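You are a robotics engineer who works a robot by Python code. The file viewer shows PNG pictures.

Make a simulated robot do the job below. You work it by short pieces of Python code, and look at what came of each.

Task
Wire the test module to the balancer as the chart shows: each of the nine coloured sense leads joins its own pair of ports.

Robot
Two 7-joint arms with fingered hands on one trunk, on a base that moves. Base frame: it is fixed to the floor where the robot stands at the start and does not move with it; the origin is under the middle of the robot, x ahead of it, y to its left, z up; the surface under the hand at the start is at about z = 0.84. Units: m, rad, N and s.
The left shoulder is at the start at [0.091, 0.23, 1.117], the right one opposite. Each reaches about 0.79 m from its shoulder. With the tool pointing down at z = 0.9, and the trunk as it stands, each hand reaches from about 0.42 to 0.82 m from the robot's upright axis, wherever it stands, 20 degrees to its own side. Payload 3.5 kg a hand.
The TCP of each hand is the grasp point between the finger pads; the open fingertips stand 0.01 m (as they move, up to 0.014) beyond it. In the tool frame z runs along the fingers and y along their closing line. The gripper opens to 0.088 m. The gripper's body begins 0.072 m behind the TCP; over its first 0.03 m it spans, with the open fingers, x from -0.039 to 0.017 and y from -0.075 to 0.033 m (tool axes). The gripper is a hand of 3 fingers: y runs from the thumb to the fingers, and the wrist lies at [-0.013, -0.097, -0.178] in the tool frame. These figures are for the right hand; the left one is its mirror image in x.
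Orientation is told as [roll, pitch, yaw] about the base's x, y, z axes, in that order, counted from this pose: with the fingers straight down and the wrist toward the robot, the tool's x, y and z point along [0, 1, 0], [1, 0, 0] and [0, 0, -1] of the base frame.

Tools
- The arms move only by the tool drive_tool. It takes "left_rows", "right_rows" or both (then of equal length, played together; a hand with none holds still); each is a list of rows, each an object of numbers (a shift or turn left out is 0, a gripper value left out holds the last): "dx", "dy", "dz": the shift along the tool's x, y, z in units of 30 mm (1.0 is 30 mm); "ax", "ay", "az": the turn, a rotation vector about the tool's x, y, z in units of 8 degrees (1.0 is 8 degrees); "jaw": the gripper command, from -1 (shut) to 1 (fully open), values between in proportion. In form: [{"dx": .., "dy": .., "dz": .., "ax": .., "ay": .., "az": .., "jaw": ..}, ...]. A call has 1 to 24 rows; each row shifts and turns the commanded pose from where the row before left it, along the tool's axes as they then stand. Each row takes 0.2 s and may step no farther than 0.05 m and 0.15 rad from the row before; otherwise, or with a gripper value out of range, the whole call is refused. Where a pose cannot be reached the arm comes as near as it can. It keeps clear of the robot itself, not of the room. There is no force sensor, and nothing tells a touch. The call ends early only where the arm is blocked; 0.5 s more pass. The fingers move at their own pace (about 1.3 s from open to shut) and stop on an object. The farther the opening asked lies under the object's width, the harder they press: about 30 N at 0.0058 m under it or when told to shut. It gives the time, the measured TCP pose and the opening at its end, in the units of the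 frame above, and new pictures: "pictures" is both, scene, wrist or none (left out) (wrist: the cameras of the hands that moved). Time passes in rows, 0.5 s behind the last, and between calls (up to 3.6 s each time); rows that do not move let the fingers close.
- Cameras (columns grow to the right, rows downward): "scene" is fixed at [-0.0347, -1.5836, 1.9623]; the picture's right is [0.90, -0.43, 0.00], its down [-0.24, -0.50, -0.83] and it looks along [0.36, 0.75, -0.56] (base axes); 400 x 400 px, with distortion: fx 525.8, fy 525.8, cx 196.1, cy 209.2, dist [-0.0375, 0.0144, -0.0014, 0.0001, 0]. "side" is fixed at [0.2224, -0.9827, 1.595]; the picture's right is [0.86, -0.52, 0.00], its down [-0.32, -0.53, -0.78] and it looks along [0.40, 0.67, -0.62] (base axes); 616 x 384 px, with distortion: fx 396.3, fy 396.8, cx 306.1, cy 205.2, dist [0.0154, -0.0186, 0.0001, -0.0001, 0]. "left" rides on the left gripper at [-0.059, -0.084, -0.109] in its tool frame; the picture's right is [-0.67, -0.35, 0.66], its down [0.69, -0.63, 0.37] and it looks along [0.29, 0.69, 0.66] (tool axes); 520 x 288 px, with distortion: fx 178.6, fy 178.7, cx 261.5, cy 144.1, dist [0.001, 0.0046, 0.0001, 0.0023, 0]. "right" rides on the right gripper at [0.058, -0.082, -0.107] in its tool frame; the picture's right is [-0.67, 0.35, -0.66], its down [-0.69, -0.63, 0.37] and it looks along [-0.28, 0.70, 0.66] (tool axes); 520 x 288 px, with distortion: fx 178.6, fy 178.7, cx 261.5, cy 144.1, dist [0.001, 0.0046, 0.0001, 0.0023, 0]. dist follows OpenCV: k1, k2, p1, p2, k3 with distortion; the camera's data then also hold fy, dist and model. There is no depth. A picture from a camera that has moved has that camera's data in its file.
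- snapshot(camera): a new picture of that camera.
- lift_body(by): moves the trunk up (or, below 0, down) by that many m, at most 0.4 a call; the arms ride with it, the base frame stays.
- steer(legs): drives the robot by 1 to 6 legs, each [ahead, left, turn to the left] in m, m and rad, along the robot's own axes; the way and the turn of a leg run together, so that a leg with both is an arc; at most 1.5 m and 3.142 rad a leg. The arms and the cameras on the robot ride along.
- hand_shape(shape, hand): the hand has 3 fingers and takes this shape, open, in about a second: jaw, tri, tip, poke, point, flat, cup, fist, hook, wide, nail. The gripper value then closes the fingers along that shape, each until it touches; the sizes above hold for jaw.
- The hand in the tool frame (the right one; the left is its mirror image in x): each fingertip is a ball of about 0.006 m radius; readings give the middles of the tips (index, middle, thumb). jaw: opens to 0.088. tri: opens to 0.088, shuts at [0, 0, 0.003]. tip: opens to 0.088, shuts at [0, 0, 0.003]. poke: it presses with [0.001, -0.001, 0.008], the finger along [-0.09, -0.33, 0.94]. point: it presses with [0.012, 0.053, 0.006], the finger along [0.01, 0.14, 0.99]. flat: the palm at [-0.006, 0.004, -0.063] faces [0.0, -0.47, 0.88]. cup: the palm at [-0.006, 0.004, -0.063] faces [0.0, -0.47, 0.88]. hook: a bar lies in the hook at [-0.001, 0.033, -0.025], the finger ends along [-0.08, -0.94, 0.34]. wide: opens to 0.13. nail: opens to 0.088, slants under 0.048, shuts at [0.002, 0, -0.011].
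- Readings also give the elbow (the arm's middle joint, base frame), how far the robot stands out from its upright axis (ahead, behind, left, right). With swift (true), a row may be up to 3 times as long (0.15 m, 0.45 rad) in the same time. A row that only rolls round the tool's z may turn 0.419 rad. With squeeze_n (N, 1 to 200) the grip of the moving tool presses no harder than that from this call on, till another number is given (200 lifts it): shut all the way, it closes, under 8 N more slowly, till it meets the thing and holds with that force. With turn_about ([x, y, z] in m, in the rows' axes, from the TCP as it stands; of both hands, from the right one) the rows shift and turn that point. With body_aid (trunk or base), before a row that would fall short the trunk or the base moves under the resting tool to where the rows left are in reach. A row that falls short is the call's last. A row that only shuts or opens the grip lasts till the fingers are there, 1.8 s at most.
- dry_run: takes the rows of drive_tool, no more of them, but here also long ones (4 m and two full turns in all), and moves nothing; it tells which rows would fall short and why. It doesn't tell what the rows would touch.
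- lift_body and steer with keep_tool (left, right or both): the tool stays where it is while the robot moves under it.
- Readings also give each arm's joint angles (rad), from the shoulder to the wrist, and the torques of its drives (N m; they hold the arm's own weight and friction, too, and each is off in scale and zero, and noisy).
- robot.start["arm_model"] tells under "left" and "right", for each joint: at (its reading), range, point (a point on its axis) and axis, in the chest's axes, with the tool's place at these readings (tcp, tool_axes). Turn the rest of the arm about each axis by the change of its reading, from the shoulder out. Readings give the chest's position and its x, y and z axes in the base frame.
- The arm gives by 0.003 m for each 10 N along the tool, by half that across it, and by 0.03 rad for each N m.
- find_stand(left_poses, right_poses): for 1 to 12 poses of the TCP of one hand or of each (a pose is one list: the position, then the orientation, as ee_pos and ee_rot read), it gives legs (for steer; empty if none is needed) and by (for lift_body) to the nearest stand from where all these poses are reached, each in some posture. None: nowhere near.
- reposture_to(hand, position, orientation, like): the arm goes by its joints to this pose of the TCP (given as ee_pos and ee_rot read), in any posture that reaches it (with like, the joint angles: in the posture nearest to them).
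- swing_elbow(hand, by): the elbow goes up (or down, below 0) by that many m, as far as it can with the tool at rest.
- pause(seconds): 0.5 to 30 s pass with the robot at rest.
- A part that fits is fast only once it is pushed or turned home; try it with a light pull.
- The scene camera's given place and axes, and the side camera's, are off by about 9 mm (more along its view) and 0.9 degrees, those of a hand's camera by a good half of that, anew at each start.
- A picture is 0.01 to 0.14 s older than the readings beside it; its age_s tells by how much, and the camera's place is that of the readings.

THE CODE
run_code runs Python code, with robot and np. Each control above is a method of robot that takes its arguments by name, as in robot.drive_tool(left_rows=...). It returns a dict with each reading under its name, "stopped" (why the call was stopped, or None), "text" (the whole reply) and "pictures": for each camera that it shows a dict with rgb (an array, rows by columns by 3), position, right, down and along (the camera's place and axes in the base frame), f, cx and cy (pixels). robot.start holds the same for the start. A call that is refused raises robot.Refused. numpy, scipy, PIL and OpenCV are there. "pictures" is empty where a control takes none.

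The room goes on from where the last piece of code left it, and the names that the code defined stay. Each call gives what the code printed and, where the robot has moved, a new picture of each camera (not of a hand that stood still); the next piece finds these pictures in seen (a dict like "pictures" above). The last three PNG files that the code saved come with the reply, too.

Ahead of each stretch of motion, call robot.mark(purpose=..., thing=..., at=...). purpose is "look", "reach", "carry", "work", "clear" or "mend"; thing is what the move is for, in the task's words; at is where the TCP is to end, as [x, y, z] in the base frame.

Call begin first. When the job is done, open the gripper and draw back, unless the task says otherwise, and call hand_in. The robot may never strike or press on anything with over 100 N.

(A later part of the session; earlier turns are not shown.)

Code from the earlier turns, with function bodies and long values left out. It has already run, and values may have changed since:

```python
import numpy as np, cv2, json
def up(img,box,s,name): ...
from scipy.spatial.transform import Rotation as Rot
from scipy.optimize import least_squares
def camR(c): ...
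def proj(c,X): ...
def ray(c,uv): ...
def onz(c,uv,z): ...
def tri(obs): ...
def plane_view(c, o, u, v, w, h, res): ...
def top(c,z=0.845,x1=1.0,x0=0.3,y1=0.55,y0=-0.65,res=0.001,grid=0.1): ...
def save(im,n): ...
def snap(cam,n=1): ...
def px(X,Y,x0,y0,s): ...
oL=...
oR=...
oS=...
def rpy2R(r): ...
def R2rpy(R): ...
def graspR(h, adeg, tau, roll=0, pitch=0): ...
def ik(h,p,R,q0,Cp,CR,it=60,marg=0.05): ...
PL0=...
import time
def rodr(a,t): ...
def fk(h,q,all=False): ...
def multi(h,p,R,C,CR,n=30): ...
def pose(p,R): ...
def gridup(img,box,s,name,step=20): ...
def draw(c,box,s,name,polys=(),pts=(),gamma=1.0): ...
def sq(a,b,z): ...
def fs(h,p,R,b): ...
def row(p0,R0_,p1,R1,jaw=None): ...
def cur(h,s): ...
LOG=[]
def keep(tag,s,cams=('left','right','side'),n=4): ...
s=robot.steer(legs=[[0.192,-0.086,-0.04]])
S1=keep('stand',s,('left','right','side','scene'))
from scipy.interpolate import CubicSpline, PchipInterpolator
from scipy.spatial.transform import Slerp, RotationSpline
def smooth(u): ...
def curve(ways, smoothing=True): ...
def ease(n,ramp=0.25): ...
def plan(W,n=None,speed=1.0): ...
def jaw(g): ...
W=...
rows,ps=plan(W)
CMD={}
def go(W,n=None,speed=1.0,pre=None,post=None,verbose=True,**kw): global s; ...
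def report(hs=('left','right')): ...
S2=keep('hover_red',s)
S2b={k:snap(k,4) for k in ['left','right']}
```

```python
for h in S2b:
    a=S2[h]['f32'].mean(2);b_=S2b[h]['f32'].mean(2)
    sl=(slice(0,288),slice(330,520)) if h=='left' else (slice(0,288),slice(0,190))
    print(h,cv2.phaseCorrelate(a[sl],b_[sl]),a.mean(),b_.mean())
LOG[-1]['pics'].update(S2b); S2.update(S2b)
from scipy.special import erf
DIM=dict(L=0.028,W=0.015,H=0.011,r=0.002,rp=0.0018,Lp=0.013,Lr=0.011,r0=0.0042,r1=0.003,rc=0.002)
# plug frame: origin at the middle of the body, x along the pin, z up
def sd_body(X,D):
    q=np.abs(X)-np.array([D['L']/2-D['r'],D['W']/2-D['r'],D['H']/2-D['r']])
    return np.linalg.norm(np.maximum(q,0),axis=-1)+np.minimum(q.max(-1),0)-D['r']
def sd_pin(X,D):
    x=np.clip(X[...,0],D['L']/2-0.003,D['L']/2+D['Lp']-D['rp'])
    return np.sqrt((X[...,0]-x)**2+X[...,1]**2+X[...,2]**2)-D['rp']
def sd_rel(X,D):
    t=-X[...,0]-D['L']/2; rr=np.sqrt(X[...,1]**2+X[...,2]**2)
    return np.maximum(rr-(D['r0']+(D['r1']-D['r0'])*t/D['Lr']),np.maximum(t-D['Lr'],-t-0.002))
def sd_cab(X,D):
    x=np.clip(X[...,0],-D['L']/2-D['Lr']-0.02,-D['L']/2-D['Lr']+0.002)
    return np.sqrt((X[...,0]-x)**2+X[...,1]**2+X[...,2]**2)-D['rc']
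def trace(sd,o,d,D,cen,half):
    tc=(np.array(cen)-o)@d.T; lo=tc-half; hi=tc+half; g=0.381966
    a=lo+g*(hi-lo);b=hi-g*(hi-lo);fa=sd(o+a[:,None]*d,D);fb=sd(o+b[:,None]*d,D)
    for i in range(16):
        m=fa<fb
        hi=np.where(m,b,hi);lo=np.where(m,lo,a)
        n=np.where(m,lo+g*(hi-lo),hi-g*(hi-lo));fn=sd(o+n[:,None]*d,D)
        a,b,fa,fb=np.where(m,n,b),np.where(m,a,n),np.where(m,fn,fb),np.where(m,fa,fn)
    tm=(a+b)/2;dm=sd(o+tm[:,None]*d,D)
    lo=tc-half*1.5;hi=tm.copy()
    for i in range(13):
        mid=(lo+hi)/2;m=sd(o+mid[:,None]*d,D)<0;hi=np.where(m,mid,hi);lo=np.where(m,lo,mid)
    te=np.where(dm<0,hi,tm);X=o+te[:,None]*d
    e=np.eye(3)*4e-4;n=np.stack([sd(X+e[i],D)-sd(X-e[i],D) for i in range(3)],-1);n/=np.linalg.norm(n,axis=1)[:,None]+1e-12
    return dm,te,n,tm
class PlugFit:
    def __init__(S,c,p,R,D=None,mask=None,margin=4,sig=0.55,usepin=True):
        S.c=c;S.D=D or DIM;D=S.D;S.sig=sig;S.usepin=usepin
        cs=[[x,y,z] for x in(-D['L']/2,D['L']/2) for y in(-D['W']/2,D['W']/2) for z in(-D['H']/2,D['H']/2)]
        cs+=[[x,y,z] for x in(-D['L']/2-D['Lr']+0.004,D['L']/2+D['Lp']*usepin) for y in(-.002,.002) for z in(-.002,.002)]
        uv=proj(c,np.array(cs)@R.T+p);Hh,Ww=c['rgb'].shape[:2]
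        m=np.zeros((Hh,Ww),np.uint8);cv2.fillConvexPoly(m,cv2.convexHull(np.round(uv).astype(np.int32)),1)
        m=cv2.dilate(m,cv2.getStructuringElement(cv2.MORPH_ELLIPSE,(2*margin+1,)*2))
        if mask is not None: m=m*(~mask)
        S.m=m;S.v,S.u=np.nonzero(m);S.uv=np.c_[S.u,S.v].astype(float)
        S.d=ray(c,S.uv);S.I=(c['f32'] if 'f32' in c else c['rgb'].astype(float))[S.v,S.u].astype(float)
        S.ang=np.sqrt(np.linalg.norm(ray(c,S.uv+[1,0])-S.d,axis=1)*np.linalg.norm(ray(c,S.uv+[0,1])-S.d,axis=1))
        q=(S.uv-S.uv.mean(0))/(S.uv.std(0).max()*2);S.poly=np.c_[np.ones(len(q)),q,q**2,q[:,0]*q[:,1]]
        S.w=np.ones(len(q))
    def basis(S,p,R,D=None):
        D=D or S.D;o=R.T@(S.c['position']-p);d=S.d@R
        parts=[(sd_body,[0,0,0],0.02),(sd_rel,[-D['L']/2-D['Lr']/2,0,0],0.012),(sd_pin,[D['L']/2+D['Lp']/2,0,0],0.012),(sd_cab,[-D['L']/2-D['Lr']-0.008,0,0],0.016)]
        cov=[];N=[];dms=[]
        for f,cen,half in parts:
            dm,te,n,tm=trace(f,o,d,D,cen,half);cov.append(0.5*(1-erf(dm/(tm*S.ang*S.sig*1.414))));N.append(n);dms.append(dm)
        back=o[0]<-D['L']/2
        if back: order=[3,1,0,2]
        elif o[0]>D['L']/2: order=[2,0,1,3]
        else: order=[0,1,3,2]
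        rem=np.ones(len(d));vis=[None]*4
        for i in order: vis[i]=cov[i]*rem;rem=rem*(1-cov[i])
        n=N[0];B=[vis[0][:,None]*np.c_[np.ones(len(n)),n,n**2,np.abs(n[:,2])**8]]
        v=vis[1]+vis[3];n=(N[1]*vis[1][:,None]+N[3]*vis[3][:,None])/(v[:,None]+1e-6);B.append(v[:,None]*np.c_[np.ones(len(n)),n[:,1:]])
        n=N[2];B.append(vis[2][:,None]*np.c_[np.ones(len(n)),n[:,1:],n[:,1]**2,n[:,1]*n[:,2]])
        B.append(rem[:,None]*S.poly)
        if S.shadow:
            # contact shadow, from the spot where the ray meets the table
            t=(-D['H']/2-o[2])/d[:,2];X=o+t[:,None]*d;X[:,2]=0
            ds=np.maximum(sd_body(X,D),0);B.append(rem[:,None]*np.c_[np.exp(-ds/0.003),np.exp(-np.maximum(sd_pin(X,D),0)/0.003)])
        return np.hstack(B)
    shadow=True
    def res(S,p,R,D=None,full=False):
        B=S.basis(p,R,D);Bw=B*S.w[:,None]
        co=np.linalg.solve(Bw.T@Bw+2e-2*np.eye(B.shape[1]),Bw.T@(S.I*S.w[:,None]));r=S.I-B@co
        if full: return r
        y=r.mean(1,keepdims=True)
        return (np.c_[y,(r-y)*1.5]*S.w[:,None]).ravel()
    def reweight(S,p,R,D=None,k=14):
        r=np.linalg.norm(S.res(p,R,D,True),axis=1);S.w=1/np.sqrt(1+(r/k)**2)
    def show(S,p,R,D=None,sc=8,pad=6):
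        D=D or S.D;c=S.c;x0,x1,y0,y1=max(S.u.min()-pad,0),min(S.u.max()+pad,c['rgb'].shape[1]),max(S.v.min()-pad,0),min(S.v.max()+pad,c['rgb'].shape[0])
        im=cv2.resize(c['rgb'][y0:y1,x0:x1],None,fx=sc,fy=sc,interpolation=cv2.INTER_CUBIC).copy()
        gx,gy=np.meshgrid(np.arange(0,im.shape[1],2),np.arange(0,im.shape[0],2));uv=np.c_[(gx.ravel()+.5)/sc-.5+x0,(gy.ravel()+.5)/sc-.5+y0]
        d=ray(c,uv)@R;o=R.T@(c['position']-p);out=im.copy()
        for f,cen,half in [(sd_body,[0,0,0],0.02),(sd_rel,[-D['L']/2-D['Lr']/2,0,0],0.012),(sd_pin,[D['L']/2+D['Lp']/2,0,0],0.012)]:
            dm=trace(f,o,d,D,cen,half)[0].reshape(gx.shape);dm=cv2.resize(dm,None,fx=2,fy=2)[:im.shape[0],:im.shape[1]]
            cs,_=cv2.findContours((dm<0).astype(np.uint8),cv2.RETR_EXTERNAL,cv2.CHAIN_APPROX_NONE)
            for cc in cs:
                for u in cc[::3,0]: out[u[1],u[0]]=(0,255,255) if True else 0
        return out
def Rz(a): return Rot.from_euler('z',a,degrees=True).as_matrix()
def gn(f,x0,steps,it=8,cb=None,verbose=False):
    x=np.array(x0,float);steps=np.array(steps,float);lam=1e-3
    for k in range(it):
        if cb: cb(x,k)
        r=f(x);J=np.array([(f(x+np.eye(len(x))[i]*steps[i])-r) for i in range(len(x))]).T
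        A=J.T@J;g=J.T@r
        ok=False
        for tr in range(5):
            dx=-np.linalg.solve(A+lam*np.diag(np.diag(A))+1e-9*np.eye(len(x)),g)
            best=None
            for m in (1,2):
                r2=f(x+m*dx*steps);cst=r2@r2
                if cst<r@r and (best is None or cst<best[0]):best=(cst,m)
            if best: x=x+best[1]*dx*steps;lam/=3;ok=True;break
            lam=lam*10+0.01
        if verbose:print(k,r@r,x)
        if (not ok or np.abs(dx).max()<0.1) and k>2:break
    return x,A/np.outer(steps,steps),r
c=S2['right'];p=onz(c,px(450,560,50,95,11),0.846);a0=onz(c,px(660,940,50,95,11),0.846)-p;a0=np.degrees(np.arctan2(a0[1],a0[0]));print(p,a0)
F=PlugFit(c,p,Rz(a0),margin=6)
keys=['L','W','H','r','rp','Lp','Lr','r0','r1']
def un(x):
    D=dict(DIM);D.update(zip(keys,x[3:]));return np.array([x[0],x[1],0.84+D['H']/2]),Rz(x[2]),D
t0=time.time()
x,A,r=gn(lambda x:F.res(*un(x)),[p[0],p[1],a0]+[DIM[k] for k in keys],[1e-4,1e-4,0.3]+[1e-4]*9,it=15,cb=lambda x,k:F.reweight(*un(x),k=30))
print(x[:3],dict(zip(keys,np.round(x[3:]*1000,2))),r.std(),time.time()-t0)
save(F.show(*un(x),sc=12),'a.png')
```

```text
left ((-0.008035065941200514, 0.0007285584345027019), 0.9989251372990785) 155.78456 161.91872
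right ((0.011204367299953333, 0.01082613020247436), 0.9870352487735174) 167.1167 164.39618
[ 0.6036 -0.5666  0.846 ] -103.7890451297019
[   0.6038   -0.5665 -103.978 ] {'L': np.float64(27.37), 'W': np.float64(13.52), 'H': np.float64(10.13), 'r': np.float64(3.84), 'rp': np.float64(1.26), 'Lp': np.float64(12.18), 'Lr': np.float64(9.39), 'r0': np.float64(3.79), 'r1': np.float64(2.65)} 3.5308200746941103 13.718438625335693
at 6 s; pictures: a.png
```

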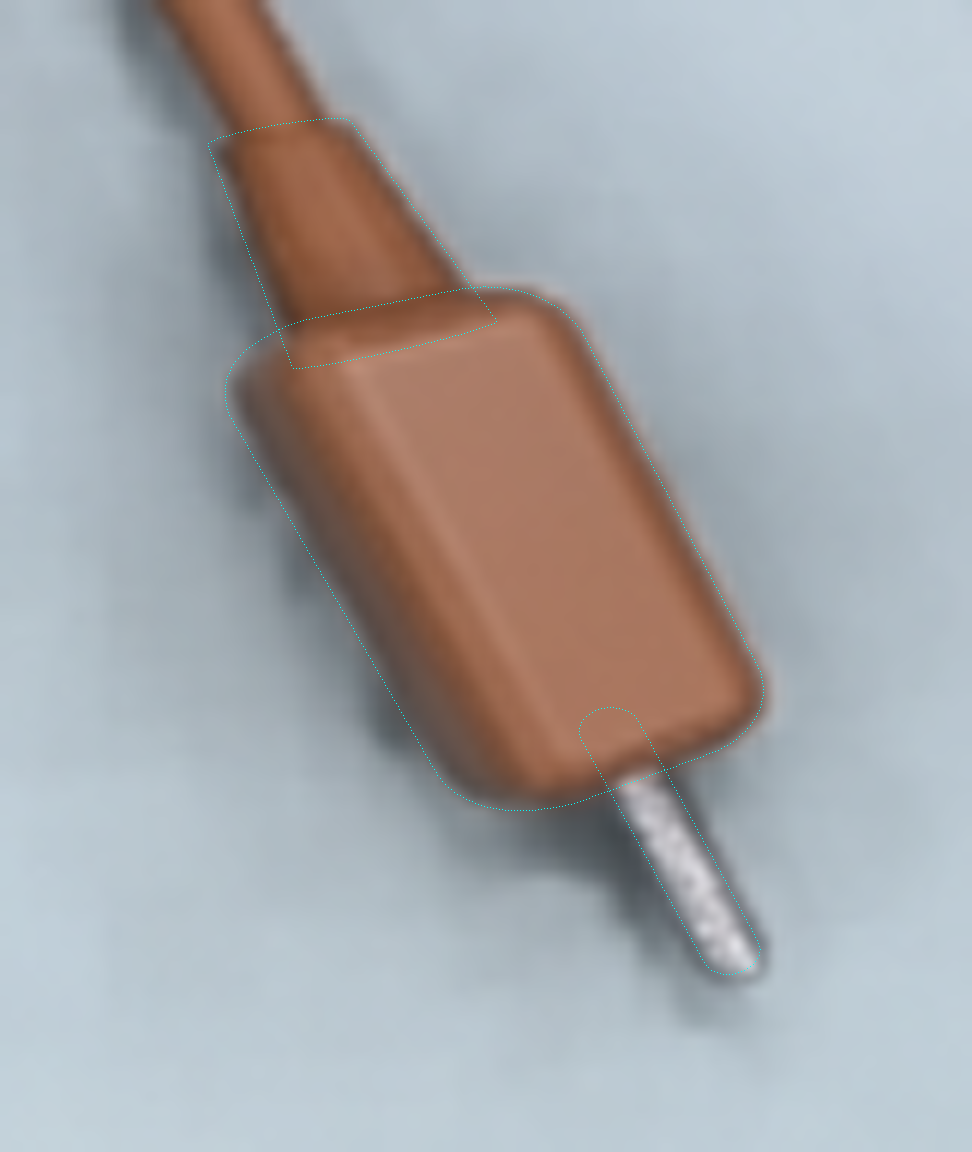

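```python
MOD=['B%d'%i for i in range(9)];BAL=list('ABCDEFGHJ')
DEV=dict(mod=np.array([0.888,0.033,0.884,-2.8,0.0355]),bal=np.array([0.865,-0.267,0.885,-6.8,0.0415,0.05]))
def portpos(n,DEV_=None):
    D=DEV_ or DEV
    if n in MOD:
        d=D['mod'];a=np.radians(d[3]);k=4-int(n[1]);return d[:3]+k*d[4]*np.array([-np.sin(a),np.cos(a),0])
    d=D['bal'];a=np.radians(d[3]);i=BAL.index(n);k=2-(i if i<5 else i-5)
    return d[:3]+k*d[4]*np.array([-np.sin(a),np.cos(a),0])+np.array([0,0,d[5]*(i<5)])
def portaz(n): return DEV['mod' if n in MOD else 'bal'][3]
def port_fit(c,n,p0=None,mask=None,rad=0.0105,search=2.5,full=False):
    p0=portpos(n) if p0 is None else p0;a=np.radians(portaz(n));nrm=np.array([np.cos(a),np.sin(a),0]);ey=np.array([-np.sin(a),np.cos(a),0]);ez=np.array([0,0,1.])
    Hh,Ww=c['rgb'].shape[:2]
    if (p0-c['position'])@c['along']<0.03:return None
    u0=proj(c,p0)
    if not(4<u0[0]<Ww-5 and 4<u0[1]<Hh-5):return None
    J=np.array([proj(c,p0+ey*1e-3)-u0,proj(c,p0+ez*1e-3)-u0]).T*1000
    if np.linalg.svd(J)[1][1]*0.008<1.3:return None
    I=(c['f32'] if 'f32' in c else c['rgb'].astype(np.float32)).mean(2)
    ext=int(np.abs(J).sum(1).max()*rad+search+3)
    gx,gy=np.meshgrid(np.arange(max(int(u0[0])-ext,0),min(int(u0[0])+ext+1,Ww)),np.arange(max(int(u0[1])-ext,0),min(int(u0[1])+ext+1,Hh)))
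    d=ray(c,np.c_[gx.ravel(),gy.ravel()]);t=((p0-c['position'])@nrm)/(d@nrm);X=c['position']+d*t[:,None]-p0
    Y=np.c_[X@ey,X@ez];val=I[gy.ravel(),gx.ravel()];ok=np.ones(len(val),bool) if mask is None else ~mask[gy.ravel(),gx.ravel()]
    def model(o,sel):
        Z=Y[sel]-o;r=np.linalg.norm(Z,axis=1)+1e-9;g=np.linalg.norm((Z/r[:,None])@np.linalg.inv(J),axis=1)*0.6*1.414
        st_=lambda R:0.5*(1-erf((r-R)/g))
        return np.c_[np.ones(len(r)),st_(RING[1])-st_(RING[0]),st_(RING[0]),st_(RING[2])-st_(RING[1]),Z/0.01]
    def cost(o,sel,ret=False):
        B=model(o,sel);k=B.shape[1]
        co=np.linalg.solve(B.T@B+1e-3*np.eye(k),B.T@val[sel]);r=val[sel]-B@co
        return (r,co) if ret else r
    Ji=np.linalg.inv(J);best=None
    for du in np.arange(-search,search+.1,0.5):
        for dv in np.arange(-search,search+.1,0.5):
            o=Ji@[du,dv];sel=ok&(np.linalg.norm(Y-o,axis=1)<rad)
            if sel.sum()<12:continue
            r,co=cost(o,sel,True)
            if co[1]<5 or co[2]>co[1]-10:continue
            q=r.var()/val[sel].var()
            if best is None or q<best[0]:best=(q,o)
    if best is None:return None
    o=best[1];sel=ok&(np.linalg.norm(Y-o,axis=1)<rad)
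    f=least_squares(lambda o:cost(o/1000,sel),o*1000,loss='soft_l1',f_scale=6,diff_step=None,x_scale=1);o=f.x/1000
    r,co=cost(o,sel,True);q=r.var()/val[sel].var();frac=sel.sum()/max((np.linalg.norm(Y-o,axis=1)<rad).sum(),1)
    return dict(uv=proj(c,p0+o[0]*ey+o[1]*ez),q=q,co=co,frac=frac,off=o,n=int(sel.sum()))
RING=[0.0027,0.0083,0.0092]
c=S2['left']
for n,g in [('B8',px(385,542,200,0,9)),('B7',px(310,728,200,0,9)),('B6',px(241,896,200,0,9)),('F',px(597,95,200,0,9))]: print(n,proj(c,portpos(n)),g)
for L in LOG:
    for k,c in L['pics'].items():
        out=[]
        for n in MOD+BAL:
            r=port_fit(c,n,search=3 if k in('left','right') else 4)
            if r: out.append('%s(%.1f,%.1f q%.2f)'%(n,*(r['uv']-proj(c,portpos(n))),r['q']))
        print(L['tag'],k,' '.join(out))
```

```text
B8 [246.9862  60.5998] [242.3333  59.7778]
B7 [238.6802  80.7529] [234.      80.4444]
B6 [231.0549  99.2692] [226.3333  99.1111]
F [267.7164  10.3433] [265.8889  10.1111]
start left B0(-0.5,-0.8 q0.05) B1(0.4,-0.3 q0.03) B2(-0.5,-0.6 q0.03) B3(-0.5,-0.5 q0.04) B4(-0.5,-0.5 q0.03) B5(-0.5,-0.6 q0.04) B6(-0.4,-0.6 q0.02) B7(-0.3,-0.6 q0.02) B8(-0.3,-0.6 q0.03) A(-3.1,-1.2 q0.59) B(-3.5,-3.6 q0.35) C(0.5,-2.0 q0.46) D(-2.8,-0.2 q0.61) F(-2.7,-2.6 q0.41) G(-3.4,-3.1 q0.37) H(-2.6,-2.6 q0.30) J(0.6,-1.0 q0.58)
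start right B3(0.7,2.3 q0.02) B4(0.5,1.9 q0.03) B5(0.2,1.4 q0.04) B6(-0.2,1.2 q0.03) B7(-0.3,1.0 q0.02) B8(-0.5,0.7 q0.02) A(1.2,-3.0 q0.29) B(1.6,-3.5 q0.13) C(2.8,-0.3 q0.36) D(-3.1,-1.7 q0.24) E(1.4,-1.8 q0.19) F(2.9,-0.9 q0.24) G(2.7,-0.4 q0.22) H(2.6,-0.3 q0.32) J(1.7,-1.0 q0.15)
start side C(0.6,-1.6 q0.21) D(-1.4,-3.9 q0.10) E(-0.5,-4.1 q0.08) J(-2.9,0.2 q0.19)
start scene 
stand left B4(-0.9,-0.5 q0.03) B5(-0.8,0.2 q0.05) B6(-0.7,0.2 q0.04) B7(-0.7,0.1 q0.04) B8(-0.7,0.2 q0.02) A(2.1,-1.5 q0.72) B(-2.8,-2.9 q0.44) C(-0.2,-1.7 q0.47) D(-0.3,-1.7 q0.58) E(-0.1,-2.2 q0.54) F(-3.4,-2.2 q0.38) G(-3.9,-2.3 q0.37) H(-3.3,-2.5 q0.51) J(0.2,-0.9 q0.62)
stand right B6(1.1,2.1 q0.03) B7(0.7,1.6 q0.03) B8(0.2,1.2 q0.02) A(1.1,-4.1 q0.37) B(4.4,-0.5 q0.33) C(-1.3,-1.3 q0.50) D(1.7,-4.6 q0.43) E(2.1,-3.4 q0.30) F(3.9,1.3 q0.35) G(-1.0,-1.4 q0.37) H(1.3,-3.9 q0.21) J(2.5,-1.8 q0.40)
stand side C(0.6,-1.6 q0.22) D(-1.4,-3.9 q0.10) E(-0.5,-4.1 q0.08) J(-2.6,0.6 q0.20)
stand scene 
hover_red left B3(-5.5,-1.3 q0.21) B5(-4.4,0.2 q0.07) B6(3.6,1.4 q0.32) B7(-4.6,-0.3 q0.01) B8(0.4,-9.6 q0.35) F(-1.8,0.8 q0.59)
hover_red right 
hover_red side C(0.6,-1.6 q0.21) D(-1.4,-3.9 q0.11) E(-0.5,-4.1 q0.08) J(-2.6,0.5 q0.19)
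at 6 s; pictures: none, as the robot has not moved
```

```python
for L in LOG:
    for h in ['left','right']:
        S=L['s'];p,R=cur(h,S);c=L['pics'][h]
        C=np.array(S['chest position']);CRr=np.array(S['chest axes']).T;pf,Rf=fk(h,S[h+'_joint angles']);pf=C+CRr@pf;Rf=CRr@Rf
        print(L['tag'],h,'cam in tool',R.T@(c['position']-p),'cam in fk',Rf.T@(c['position']-pf),'tcp in fk',Rf.T@(p-pf),Rot.from_matrix(camR(c)@R).as_rotvec(),Rot.from_matrix(camR(c)@Rf).as_rotvec())
DIM.update(L=0.027,W=0.013,H=0.010,r=0.0028,rp=0.0017,Lp=0.0125,Lr=0.0095,r0=0.0037,r1=0.0026,rc=0.0019)
import inspect
PLUG={c+e:np.array(v[i],float) for c,v in PL0.items() for i,e in enumerate('LR')}
PLUG['redR'][:]=(0.654,-0.642,-85);PLUG['brownR'][:]=(0.602,-0.565,-104)
ZT=0.84
def fit_table(c,g,z=None,mask=None,search=0,it=8,margin=4):
    z=ZT+0.005 if z is None else z
    un=lambda x:(np.array([x[0],x[1],z]),Rz(x[2]));g=np.array(g,float)
    if search:
        F=PlugFit(c,*un(g),mask=mask,margin=margin+3);best=None
        for dx in np.arange(-search,search+1e-6,0.003):
            for dy in np.arange(-search,search+1e-6,0.003):
                x=g+[dx,dy,0];q=(F.res(*un(x))**2).sum()
                if best is None or q<best[0]:best=(q,x)
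        g=best[1]
    for rep in range(2):
        F=PlugFit(c,*un(g),mask=mask,margin=margin)
        g,A,r=gn(lambda x:F.res(*un(x)),g,[1e-4,1e-4,0.3],it=it,cb=lambda x,k:F.reweight(*un(x),k=25))
    return g,F,r.std()
def mosaic(ims,w=1300,labels=None):
    rows=[];curr=[];x=0
    for i,im in enumerate(ims):
        im=np.ascontiguousarray(im[:,:w])
        if labels: cv2.putText(im,labels[i],(2,12),0,0.45,(255,0,255),1)
        if x+im.shape[1]>w and curr: rows.append(curr);curr=[];x=0
        curr.append(im);x+=im.shape[1]
    rows.append(curr);H=sum(max(i.shape[0] for i in r) for r in rows);out=np.zeros((H,w,3),np.uint8);y=0
    for r in rows:
        x=0
        for im in r: out[y:y+im.shape[0],x:x+im.shape[1]]=im;x+=im.shape[1]
        y+=max(i.shape[0] for i in r)
    return out
vis={(0,'left'):'brownL greenR redL whiteR blackL yellowL blueL',(0,'right'):'brownL greenR redL whiteR blackL yellowL purpleR orangeR blueR yellowR blackR',(1,'left'):'brownL greenR redL',(1,'right'):'greenR whiteR purpleR brownR',(2,'left'):'redL',(2,'right'):'redR brownR',(0,'side'):'brownL greenR redL whiteR blackL yellowL blueL purpleR orangeR blueR yellowR blackR redR brownR whiteL purpleL orangeL'}
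OBS=[];ims=[];labs=[];t0=time.time()
for (i,k),names in vis.items():
    c=LOG[i]['pics'][k]
    for n in names.split():
        g,F,e=fit_table(c,PLUG[n],search=0.009,margin=3 if i<2 else 5);p=np.array([g[0],g[1],ZT+0.005])
        OBS.append(dict(i=i,cam=k,name=n,uv=proj(c,p),sig=0.3 if k!='side' else 0.4,az=g[2]));print(i,k,n,g,round(e,1))
        ims.append(F.show(p,Rz(g[2]),sc=5 if i<2 else 4,pad=2));labs.append('%d%s %s'%(i,k[0],n))
save(mosaic(ims,labels=labs),'a.png');print(time.time()-t0)
```

```text
start left cam in tool [-0.0609 -0.0843 -0.1097] cam in fk [-0.0617 -0.0809 -0.108 ] tcp in fk [-0.0009  0.0032  0.002 ] [0.7246 0.8169 2.2828] [0.7227 0.8139 2.2824]
start right cam in tool [ 0.0564 -0.083  -0.1085] cam in fk [ 0.0559 -0.0792 -0.1076] tcp in fk [-0.0006  0.0036  0.0011] [ 0.727  -0.8191 -2.2825] [ 0.726  -0.8156 -2.2829]
stand left cam in tool [-0.0596 -0.0847 -0.1102] cam in fk [-0.0614 -0.0804 -0.1065] tcp in fk [-0.0018  0.0038  0.004 ] [0.7253 0.8193 2.2835] [0.7235 0.8138 2.2833]
stand right cam in tool [ 0.0592 -0.0815 -0.1077] cam in fk [ 0.0564 -0.0795 -0.105 ] tcp in fk [-0.0028  0.0018  0.0029] [ 0.7247 -0.8157 -2.2804] [ 0.7241 -0.8138 -2.2818]
hover_red left cam in tool [-0.0588 -0.0868 -0.1105] cam in fk [-0.0595 -0.0817 -0.1078] tcp in fk [-0.0009  0.0048  0.0031] [0.7274 0.8194 2.283 ] [0.7238 0.8154 2.2834]
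hover_red right cam in tool [ 0.0581 -0.0832 -0.1073] cam in fk [ 0.0579 -0.0792 -0.1048] tcp in fk [0.     0.0037 0.0028] [ 0.7261 -0.8181 -2.2814] [ 0.723  -0.8152 -2.2825]
0 left brownL [ 0.7552  0.0626 75.2369] 3.0
0 left greenR [  0.6973  -0.2382 -90.9164] 4.1
0 left redL [ 0.677  -0.0264 80.5692] 5.0
0 left whiteR [  0.6295  -0.2539 -92.3989] 4.0
0 left blackL [ 0.5548 -0.0103 87.328 ] 4.5
0 left yellowL [ 0.4975  0.0281 88.1785] 4.4
0 left blueL [ 0.4769  0.2835 86.2514] 4.0
0 right brownL [ 0.7538  0.0545 75.3134] 3.5
0 right greenR [  0.699   -0.2362 -91.034 ] 4.0
0 right redL [ 0.6785 -0.0313 80.9041] 5.6
0 right whiteR [  0.6357  -0.2474 -91.7027] 5.1
0 right blackL [ 0.5604 -0.0161 87.1593] 4.9
0 right yellowL [ 0.5051  0.0206 88.0064] 5.1
0 right purpleR [  0.5798  -0.3551 -91.6345] 3.6
0 right orangeR [  0.5315  -0.2491 -93.2123] 5.2
0 right blueR [  0.4482  -0.3635 -93.0606] 4.3
0 right yellowR [  0.49    -0.6116 -90.9426] 4.5
0 right blackR [  0.5305  -0.6467 -91.3299] 2.4
1 left brownL [ 0.7546  0.0646 74.8625] 3.0
1 left greenR [  0.6959  -0.2373 -90.3948] 3.5
1 left redL [ 0.6752 -0.0244 82.1817] 4.4
1 right greenR [  0.7015  -0.2382 -90.703 ] 3.9
1 right whiteR [  0.6356  -0.2509 -91.9464] 3.8
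1 right purpleR [  0.5829  -0.3584 -91.8385] 3.9
1 right brownR [   0.6041   -0.5581 -103.4771] 3.2
2 left redL [ 0.6797 -0.0195 81.718 ] 5.9
2 right redR [  0.6551  -0.647  -84.6467] 5.1
2 right brownR [   0.6038   -0.5665 -103.8207] 3.5
0 side brownL [ 0.7491  0.0572 75.6909] 2.4
0 side greenR [  0.6933  -0.2358 -91.37  ] 3.8
0 side redL [ 0.6712 -0.0325 82.1433] 5.1
0 side whiteR [  0.6379  -0.2397 -90.4443] 5.5
0 side blackL [ 0.5527 -0.016  86.912 ] 4.3
0 side yellowL [ 0.4962  0.021  87.7895] 4.3
0 side blueL [ 0.4757  0.2714 85.0433] 3.2
0 side purpleR [  0.5728  -0.3579 -91.9671] 3.5
0 side orangeR [  0.5235  -0.2502 -92.7289] 4.8
0 side blueR [  0.4394  -0.366  -94.023 ] 3.9
0 side yellowR [  0.4822  -0.616  -90.6882] 5.1
0 side blackR [  0.5225  -0.652  -91.7429] 3.0
0 side redR [  0.6475  -0.6454 -86.4731] 5.3
0 side brownR [   0.594    -0.5613 -104.846 ] 3.0
0 side whiteL [ 0.6578  0.3845 85.226 ] 1.8
0 side purpleL [ 0.6014  0.2777 86.7687] 2.7
0 side orangeL [ 0.5587  0.4092 78.5475] 5.9
111.46071720123291
at 6 s; pictures: a.png
```

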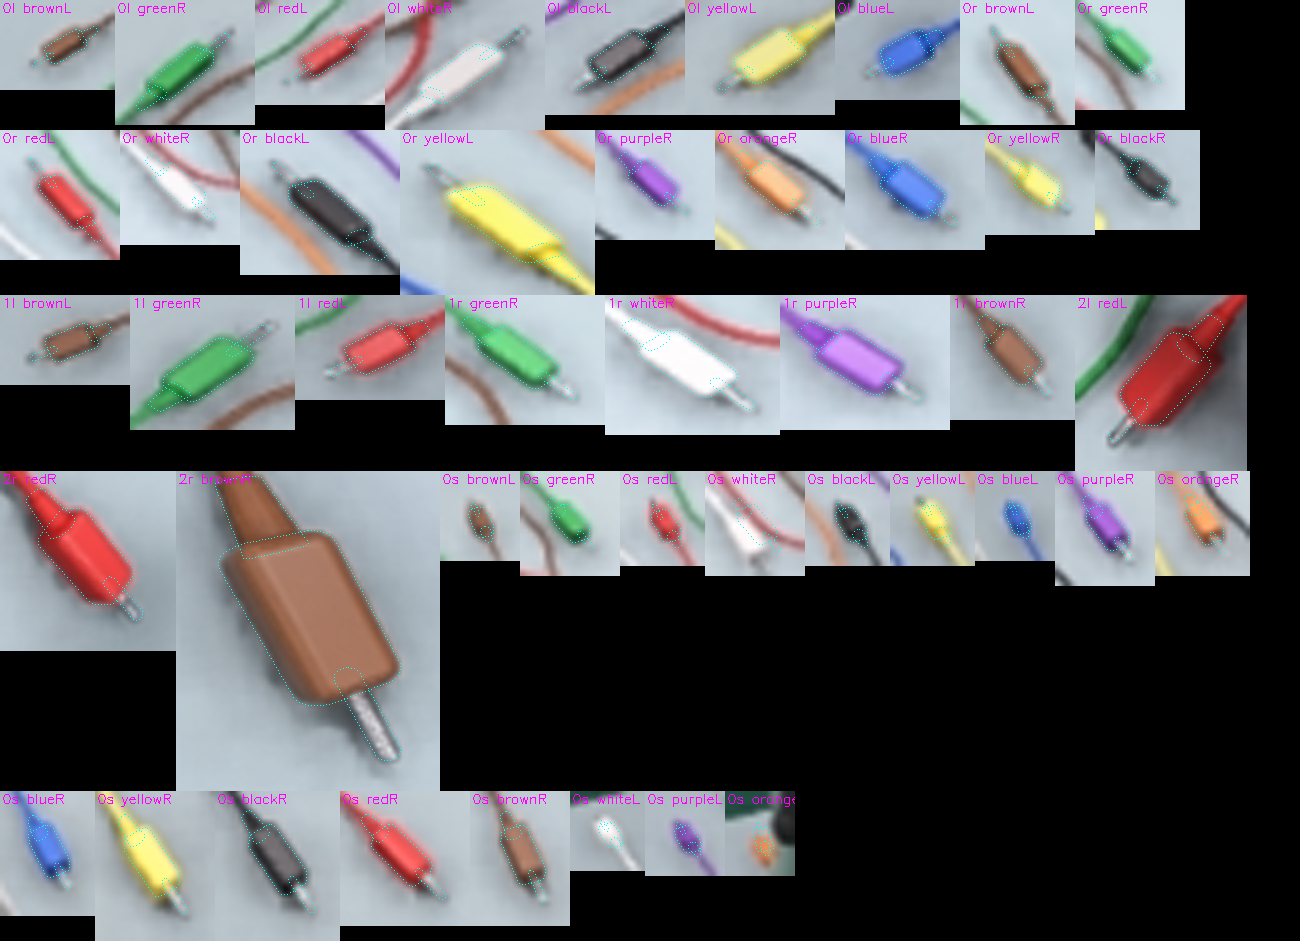

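```python
OBS=[o for o in OBS if not(o['cam']=='side' and o['name'] in('whiteR','orangeL'))]
def addport(i,k,n,uv0=None,qmax=0.12,search=3,mask=None,sig=0.15):
    c=LOG[i]['pics'][k];p0=None
    if uv0 is not None:
        a=np.radians(portaz(n));nr=np.array([np.cos(a),np.sin(a),0]);d=ray(c,uv0);p0=c['position']+d*((portpos(n)-c['position'])@nr)/(d@nr)
    r=port_fit(c,n,p0,search=search,mask=mask)
    if r and r['q']<qmax: OBS.append(dict(i=i,cam=k,name=n,uv=r['uv'],sig=sig));return r
for n in MOD[2:]+['B0']: addport(0,'left',n)
for n in MOD[3:]: addport(0,'right',n)
for n in MOD[5:]: addport(1,'left',n)
for n in MOD[6:]: addport(1,'right',n)
for n,g in [('B8',px(385,542,200,0,9)),('B7',px(310,728,200,0,9)),('B6',px(241,896,200,0,9)),('F',px(597,95,200,0,9))]:
    r=addport(2,'left',n,g,search=1,qmax=0.5);print(n,r,g)
for n in BAL:
    OBS.append(dict(i=0,cam='left',name=n,uv=oL[n],sig=0.4));OBS.append(dict(i=0,cam='right',name=n,uv=oR[n],sig=0.4))
for n in MOD: OBS.append(dict(i=0,cam='side',name=n,uv=oS[n],sig=0.4))
TIPOBS=[('left',LOG[2]['s']['left_fingertips'][0],px(412,483,200,90,7)),('left',LOG[2]['s']['left_fingertips'][1],px(343,557,200,90,7)),
        ('right',LOG[2]['s']['right_fingertips'][0],px(693,458,160,90,7)),('right',LOG[2]['s']['right_fingertips'][1],px(755,523,160,90,7)),
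        ('left',LOG[0]['s']['left_fingertips'][0],px(714,293,130,90,6)),('left',LOG[0]['s']['left_fingertips'][1],px(661,354,130,90,6))]
# nominal mount
MOUNT={}
def upd_mount():
    for h in ['left','right']:
        ts=[];Rs=[]
        for L in LOG:
            if h in L['pics']:
                p,R=cur(h,L['s']);c=L['pics'][h];ts.append(R.T@(c['position']-p));Rs.append(camR(c)@R)
        MOUNT[h]=(np.mean(ts,0),Rot.from_matrix(np.array(Rs)).mean().as_matrix(),np.std(ts,0))
upd_mount();print(MOUNT)
CAL={k:np.zeros(6) for k in['left','right','side','scene']}
def corr(c,x):
    R=camR(c);R=Rot.from_matrix(R).as_matrix() if abs(np.linalg.det(R)-1)<0.01 else R
    R2=rodr(x[3:]/(np.linalg.norm(x[3:])+1e-12),np.linalg.norm(x[3:]))@R
    d=dict(c);d['position']=c['position']+R.T@x[:3];d['right'],d['down'],d['along']=R2;return d
def cc(c,k): return corr(c,CAL[k])
def BA(sp=0.0003,sr=0.0005,verbose=True,usetips=True):
    global ZT,PN
    views=sorted({(o['i'],o['cam']) for o in OBS if o['cam']!='side'});pn=sorted({o['name'] for o in OBS if o['name'] not in MOD+BAL})
    x0=np.r_[CAL['left'],CAL['right'],CAL['side'],DEV['mod'],DEV['bal'],ZT,np.array([PLUG[n][:2] for n in pn]).ravel(),np.zeros(6*len(views))]
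    o_=30+2*len(pn);grp={}
    for o in OBS: grp.setdefault((o['i'],o['cam']),[]).append(o)
    def f(x,det=False):
        cal=dict(left=x[0:6],right=x[6:12],side=x[12:18]);D=dict(mod=x[18:23],bal=x[23:29]);zt=x[29];r=[];dt=[]
        pts={n:portpos(n,D) for n in MOD+BAL};pts.update({n:np.r_[x[30+2*j:32+2*j],zt+0.005] for j,n in enumerate(pn)})
        for (i,k),os_ in grp.items():
            e=cal[k]+(x[o_+6*views.index((i,k)):][:6] if k!='side' else 0)
            c=corr(LOG[i]['pics'][k],e);d=proj(c,np.array([pts[o['name']] for o in os_]))-np.array([o['uv'] for o in os_])
            r.append((d/np.array([o['sig'] for o in os_])[:,None]).ravel());dt.append((i,k,os_,d))
        td=[]
        for h,tp,uv in TIPOBS:
            t,Rm,_=MOUNT[h];c=dict(LOG[0]['pics'][h]);c['position']=t;c['right'],c['down'],c['along']=Rm
            d=proj(corr(c,cal[h]),np.array(tp))-uv;td.append(d);r.append(d/(0.9 if usetips else 100))
        for k in cal: r.append(cal[k]/(np.r_[[0.003]*3,[0.005]*3]*(2 if k=='side' else 1)))
        r.append((x[o_:].reshape(-1,6)/np.r_[[sp]*3,[sr]*3]).ravel())
        return (dt,td) if det else np.concatenate(r)
    from scipy.sparse import lil_matrix
    sol=least_squares(f,x0,loss='soft_l1',f_scale=2,x_scale='jac',max_nfev=25);x=sol.x
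    sd=np.sqrt(np.diag(np.linalg.inv(sol.jac.T@sol.jac)))
    CAL.update(left=x[0:6],right=x[6:12],side=x[12:18]);DEV.update(mod=x[18:23],bal=x[23:29]);ZT=x[29]
    for j,n in enumerate(pn): PLUG[n][:2]=x[30+2*j:32+2*j]
    PN={v:x[o_+6*j:][:6] for j,v in enumerate(views)}
    print('cost',sol.cost,'n',len(sol.fun))
    for k,j in [('left',0),('right',6),('side',12)]: print(k,np.round(x[j:j+6]*1000,1),'+-',np.round(sd[j:j+6]*1000,1))
    print('mod',DEV['mod'],sd[18:23]);print('bal',DEV['bal'],sd[23:29]);print('ZT',ZT,sd[29])
    if verbose:
        dt,td=f(x,True)
        for i,k,os_,d in dt: print(i,k,'rms %.2f'%np.sqrt((d**2).mean()),np.round(PN.get((i,k),np.zeros(6))*1000,1),[(o['name'],np.round(e,1).tolist()) for o,e in zip(os_,d) if np.abs(e).max()>2.5*o['sig']])
        print('tips',np.round(td,1).tolist())
BA();print({k:v for k,v in PLUG.items()})
```

```text
B8 {'uv': array([242.306 ,  59.8977]), 'q': np.float64(0.01156357536618686), 'co': array([ 39.4409, 161.3743,  21.3824,  -9.7166,   0.447 ,   1.4883]), 'frac': np.float64(1.0075757575757576), 'off': array([0.0002, 0.    ]), 'n': 133} [242.3333  59.7778]
B7 {'uv': array([234.043 ,  80.4173]), 'q': np.float64(0.009076524182706911), 'co': array([ 37.1752, 164.8877,  24.0766,   6.2692,  -0.2953,  -0.2386]), 'frac': np.float64(0.9824561403508771), 'off': array([-0.0001,  0.    ]), 'n': 112} [234.      80.4444]
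B6 {'uv': array([226.4165,  99.2074]), 'q': np.float64(0.012991387529349538), 'co': array([ 32.1038, 174.5581,  18.3167,  14.6079,  -3.7818,   4.192 ]), 'frac': np.float64(1.00990099009901), 'off': array([ 0.0001, -0.0002]), 'n': 102} [226.3333  99.1111]
F None [265.8889  10.1111]
{'left': (array([-0.0598, -0.0853, -0.1102]), array([[-0.6701, -0.3479,  0.6557],
       [ 0.6853, -0.6294,  0.3664],
       [ 0.2852,  0.6948,  0.6602]]), array([0.0009, 0.0011, 0.0003])), 'right': (array([ 0.0579, -0.0826, -0.1078]), array([[-0.6689,  0.3492, -0.6562],
       [-0.6865, -0.6287,  0.3653],
       [-0.285 ,  0.6948,  0.6603]]), array([0.0012, 0.0008, 0.0005]))}
cost 41.79874507937575 n 254
left [ 4.  -1.1  5.5  2.7  4.  -0.1] +- [0.5 0.5 1.4 1.8 1.5 1.4]
right [  1.6   0.  -16.1   1.7  -4.8  -3.9] +- [0.8 0.7 1.2 1.4 1.6 1.5]
side [-1.8 -4.7 -7.2 -1.1 -2.8 -4.1] +- [3.  3.  2.4 2.4 2.5 2.2]
mod [ 0.8858  0.0338  0.8888 -3.1372  0.035 ] [0.0015 0.0007 0.001  0.1664 0.0001]
bal [ 0.8685 -0.2659  0.8831 -6.5632  0.042   0.051 ] [0.0019 0.0008 0.0016 0.5086 0.0002 0.0008]
ZT 0.8436822283748211 0.0012515817444410317
0 left rms 0.16 [-0.2 -0.2  0.1 -0.4  0.3  0.2] []
0 right rms 0.18 [-0.2 -0.  -0.1 -0.3  0.5  0.2] [('whiteR', [-0.0, 0.9])]
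1 left rms 0.10 [ 0.1  0.5 -0.   0.5 -0.2 -0.3] []
1 right rms 0.19 [ 0.4  0.1  0.1  0.3 -0.7 -0.2] []
2 left rms 0.12 [ 0.1 -0.1 -0.  -0.  -0.1  0.1] []
2 right rms 0.08 [ 0.  -0.2 -0.  -0.  -0.  -0.1] []
0 side rms 0.13 [0. 0. 0. 0. 0. 0.] []
tips [[0.1, -0.1], [0.1, 0.4], [-0.9, 0.3], [-0.9, 0.5], [-0.1, -0.5], [-0.7, -0.7]]
{'brownL': array([ 0.754 ,  0.0625, 73.    ]), 'brownR': array([   0.5952,   -0.5605, -104.    ]), 'greenL': array([ 0.735,  0.39 , 87.   ]), 'greenR': array([  0.6971,  -0.2335, -90.    ]), 'redL': array([ 0.6765, -0.0246, 80.    ]), 'redR': array([  0.6485,  -0.6449, -85.    ]), 'whiteL': array([ 0.6646,  0.3944, 87.    ]), 'whiteR': array([  0.6296,  -0.2468, -92.    ]), 'purpleL': array([ 0.6072,  0.2866, 87.    ]), 'purpleR': array([  0.5751,  -0.3553, -92.    ]), 'blackL': array([ 0.5562, -0.0093, 87.    ]), 'blackR': array([  0.5226,  -0.6513, -92.    ]), 'orangeL': array([ 0.56,  0.4 , 87.  ]), 'orangeR': array([  0.5257,  -0.2462, -92.    ]), 'yellowL': array([ 0.4999,  0.0282, 87.    ]), 'yellowR': array([  0.4819,  -0.6151, -92.    ]), 'blueL': array([ 0.4791,  0.2795, 87.    ]), 'blueR': array([  0.4403,  -0.3623, -92.    ])}
at 6 s; pictures: none, as the robot has not moved
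```

```python
def toolpose(h,c=None):
    c=c or snap(h,1);t,Rm,_=MOUNT[h];R=Rot.from_matrix(camR(c).T@Rm).as_matrix();return c['position']-R@t,R
JAW={'left':jaw(0.03),'right':jaw(0.03)}
def here(h): 
    p,R=toolpose(h);return (p,R,CMD[h][2])
TAU={'left':15,'right':19};ROLL=4;BACK=0.0045
def grasp_pose(h,g,tau=None,dz=0.0,back=None,side=0.0):
    tau=TAU[h] if tau is None else tau;R=graspR(h,g[2],tau,ROLL);a=Rz(g[2])[:,0]
    tips=np.array([[-0.005,0.018,0.0034],[0.009,0.018,0.0033],[0,-0.019,0.0024]]) if h=='left' else np.array([[0.0053,0.018,0.0033],[-0.0089,0.018,0.0043],[-0.0005,-0.018,0.0027]])
    low=(tips@R.T)[:,2]
    p=np.array([g[0],g[1],ZT+0.006-low.min()+dz])-a*(BACK if back is None else back)+side*R[:,1]
    return p,R,low-low.min()
PLUG['redL'][2]=81.7;PLUG['redR'][2]=-84.8
for h,n in [('left','redL'),('right','redR')]:
    g,F,e=fit_table(cc(S2[h],h),PLUG[n],margin=5);print(n,g,PLUG[n],grasp_pose(h,g),toolpose(h)[0],cur(h,s)[0]);PLUG[n]=g
W={}
for h,n in [('left','redL'),('right','redR')]:
    p,R,_=grasp_pose(h,PLUG[n]);W[h]=[here(h),(p+[0,0,0.02],R,jaw(0.023))]
go(W,n=4)
S3=keep('near_red',s);upd_mount()
for h in W: print(h,'cam-based err',(toolpose(h)[0]-CMD[h][0])*1000,Rot.from_matrix(toolpose(h)[1]@CMD[h][1].T).as_rotvec()*1000)
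up(S3['left']['rgb'],(220,130,340,240),9,'a.png');up(S3['right']['rgb'],(180,130,300,240),9,'b.png')
```

```text
redL [ 0.6763 -0.0248 81.473 ] [ 0.6765 -0.0246 81.7   ] (array([ 0.6756, -0.0292,  0.8533]), array([[ 0.1254,  0.9865,  0.105 ],
       [ 0.9579, -0.1479,  0.246 ],
       [ 0.2582,  0.0698, -0.9636]]), array([0.0003, 0.004 , 0.    ])) [ 0.6715 -0.0283  0.917 ] [ 0.6728 -0.0295  0.9162]
redR [  0.6485  -0.6452 -84.7823] [  0.6485  -0.6449 -84.8   ] (array([ 0.6481, -0.6408,  0.8533]), array([[-0.0634,  0.9934,  0.0953],
       [ 0.9437,  0.0907, -0.3182],
       [-0.3248,  0.0698, -0.9432]]), array([0.0001, 0.0037, 0.    ])) [ 0.6516 -0.6415  0.9183] [ 0.6522 -0.6414  0.9188]
left pos [ 0.6766 -0.0301  0.8736] err mm [ 1.  -0.9  0.3] rot err mrad [ 0.  -1.2 -0.2] gap 0.0203
   tips [[-0.005, 0.0166, 0.0041], [0.0093, 0.0173, 0.0035], [0.0003, -0.0171, 0.0019]] q [1.712, 0.801, -1.557, 2.154, 1.412, -1.946, 2.257] tau [11.55, 3.56, 7.25, -0.35, -0.47, -0.25, 0.27]
right pos [ 0.6477 -0.6385  0.8743] err mm [-0.4  2.3  1. ] rot err mrad [-5.1 -2.7  4.6] gap 0.0218
   tips [[0.0055, 0.0163, 0.0029], [-0.0088, 0.0172, 0.0026], [-0.0001, -0.017, 0.0027]] q [0.63, 1.955, -0.918, 1.93, 1.025, -0.49, 0.833] tau [7.19, 7.68, 7.22, -0.94, 0.05, 0.05, -0.03]
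t 7.0 chest [0.226, -0.0941, 1.0977] stopped None
left cam-based err [2.2929 0.6645 0.3111] [-0.5467  1.4106  1.2149]
right cam-based err [-0.187   3.2822  0.2633] [-3.4594 -3.2576  6.2087]
at 7 s; pictures: scene, right, left, side, a.png, b.png
```

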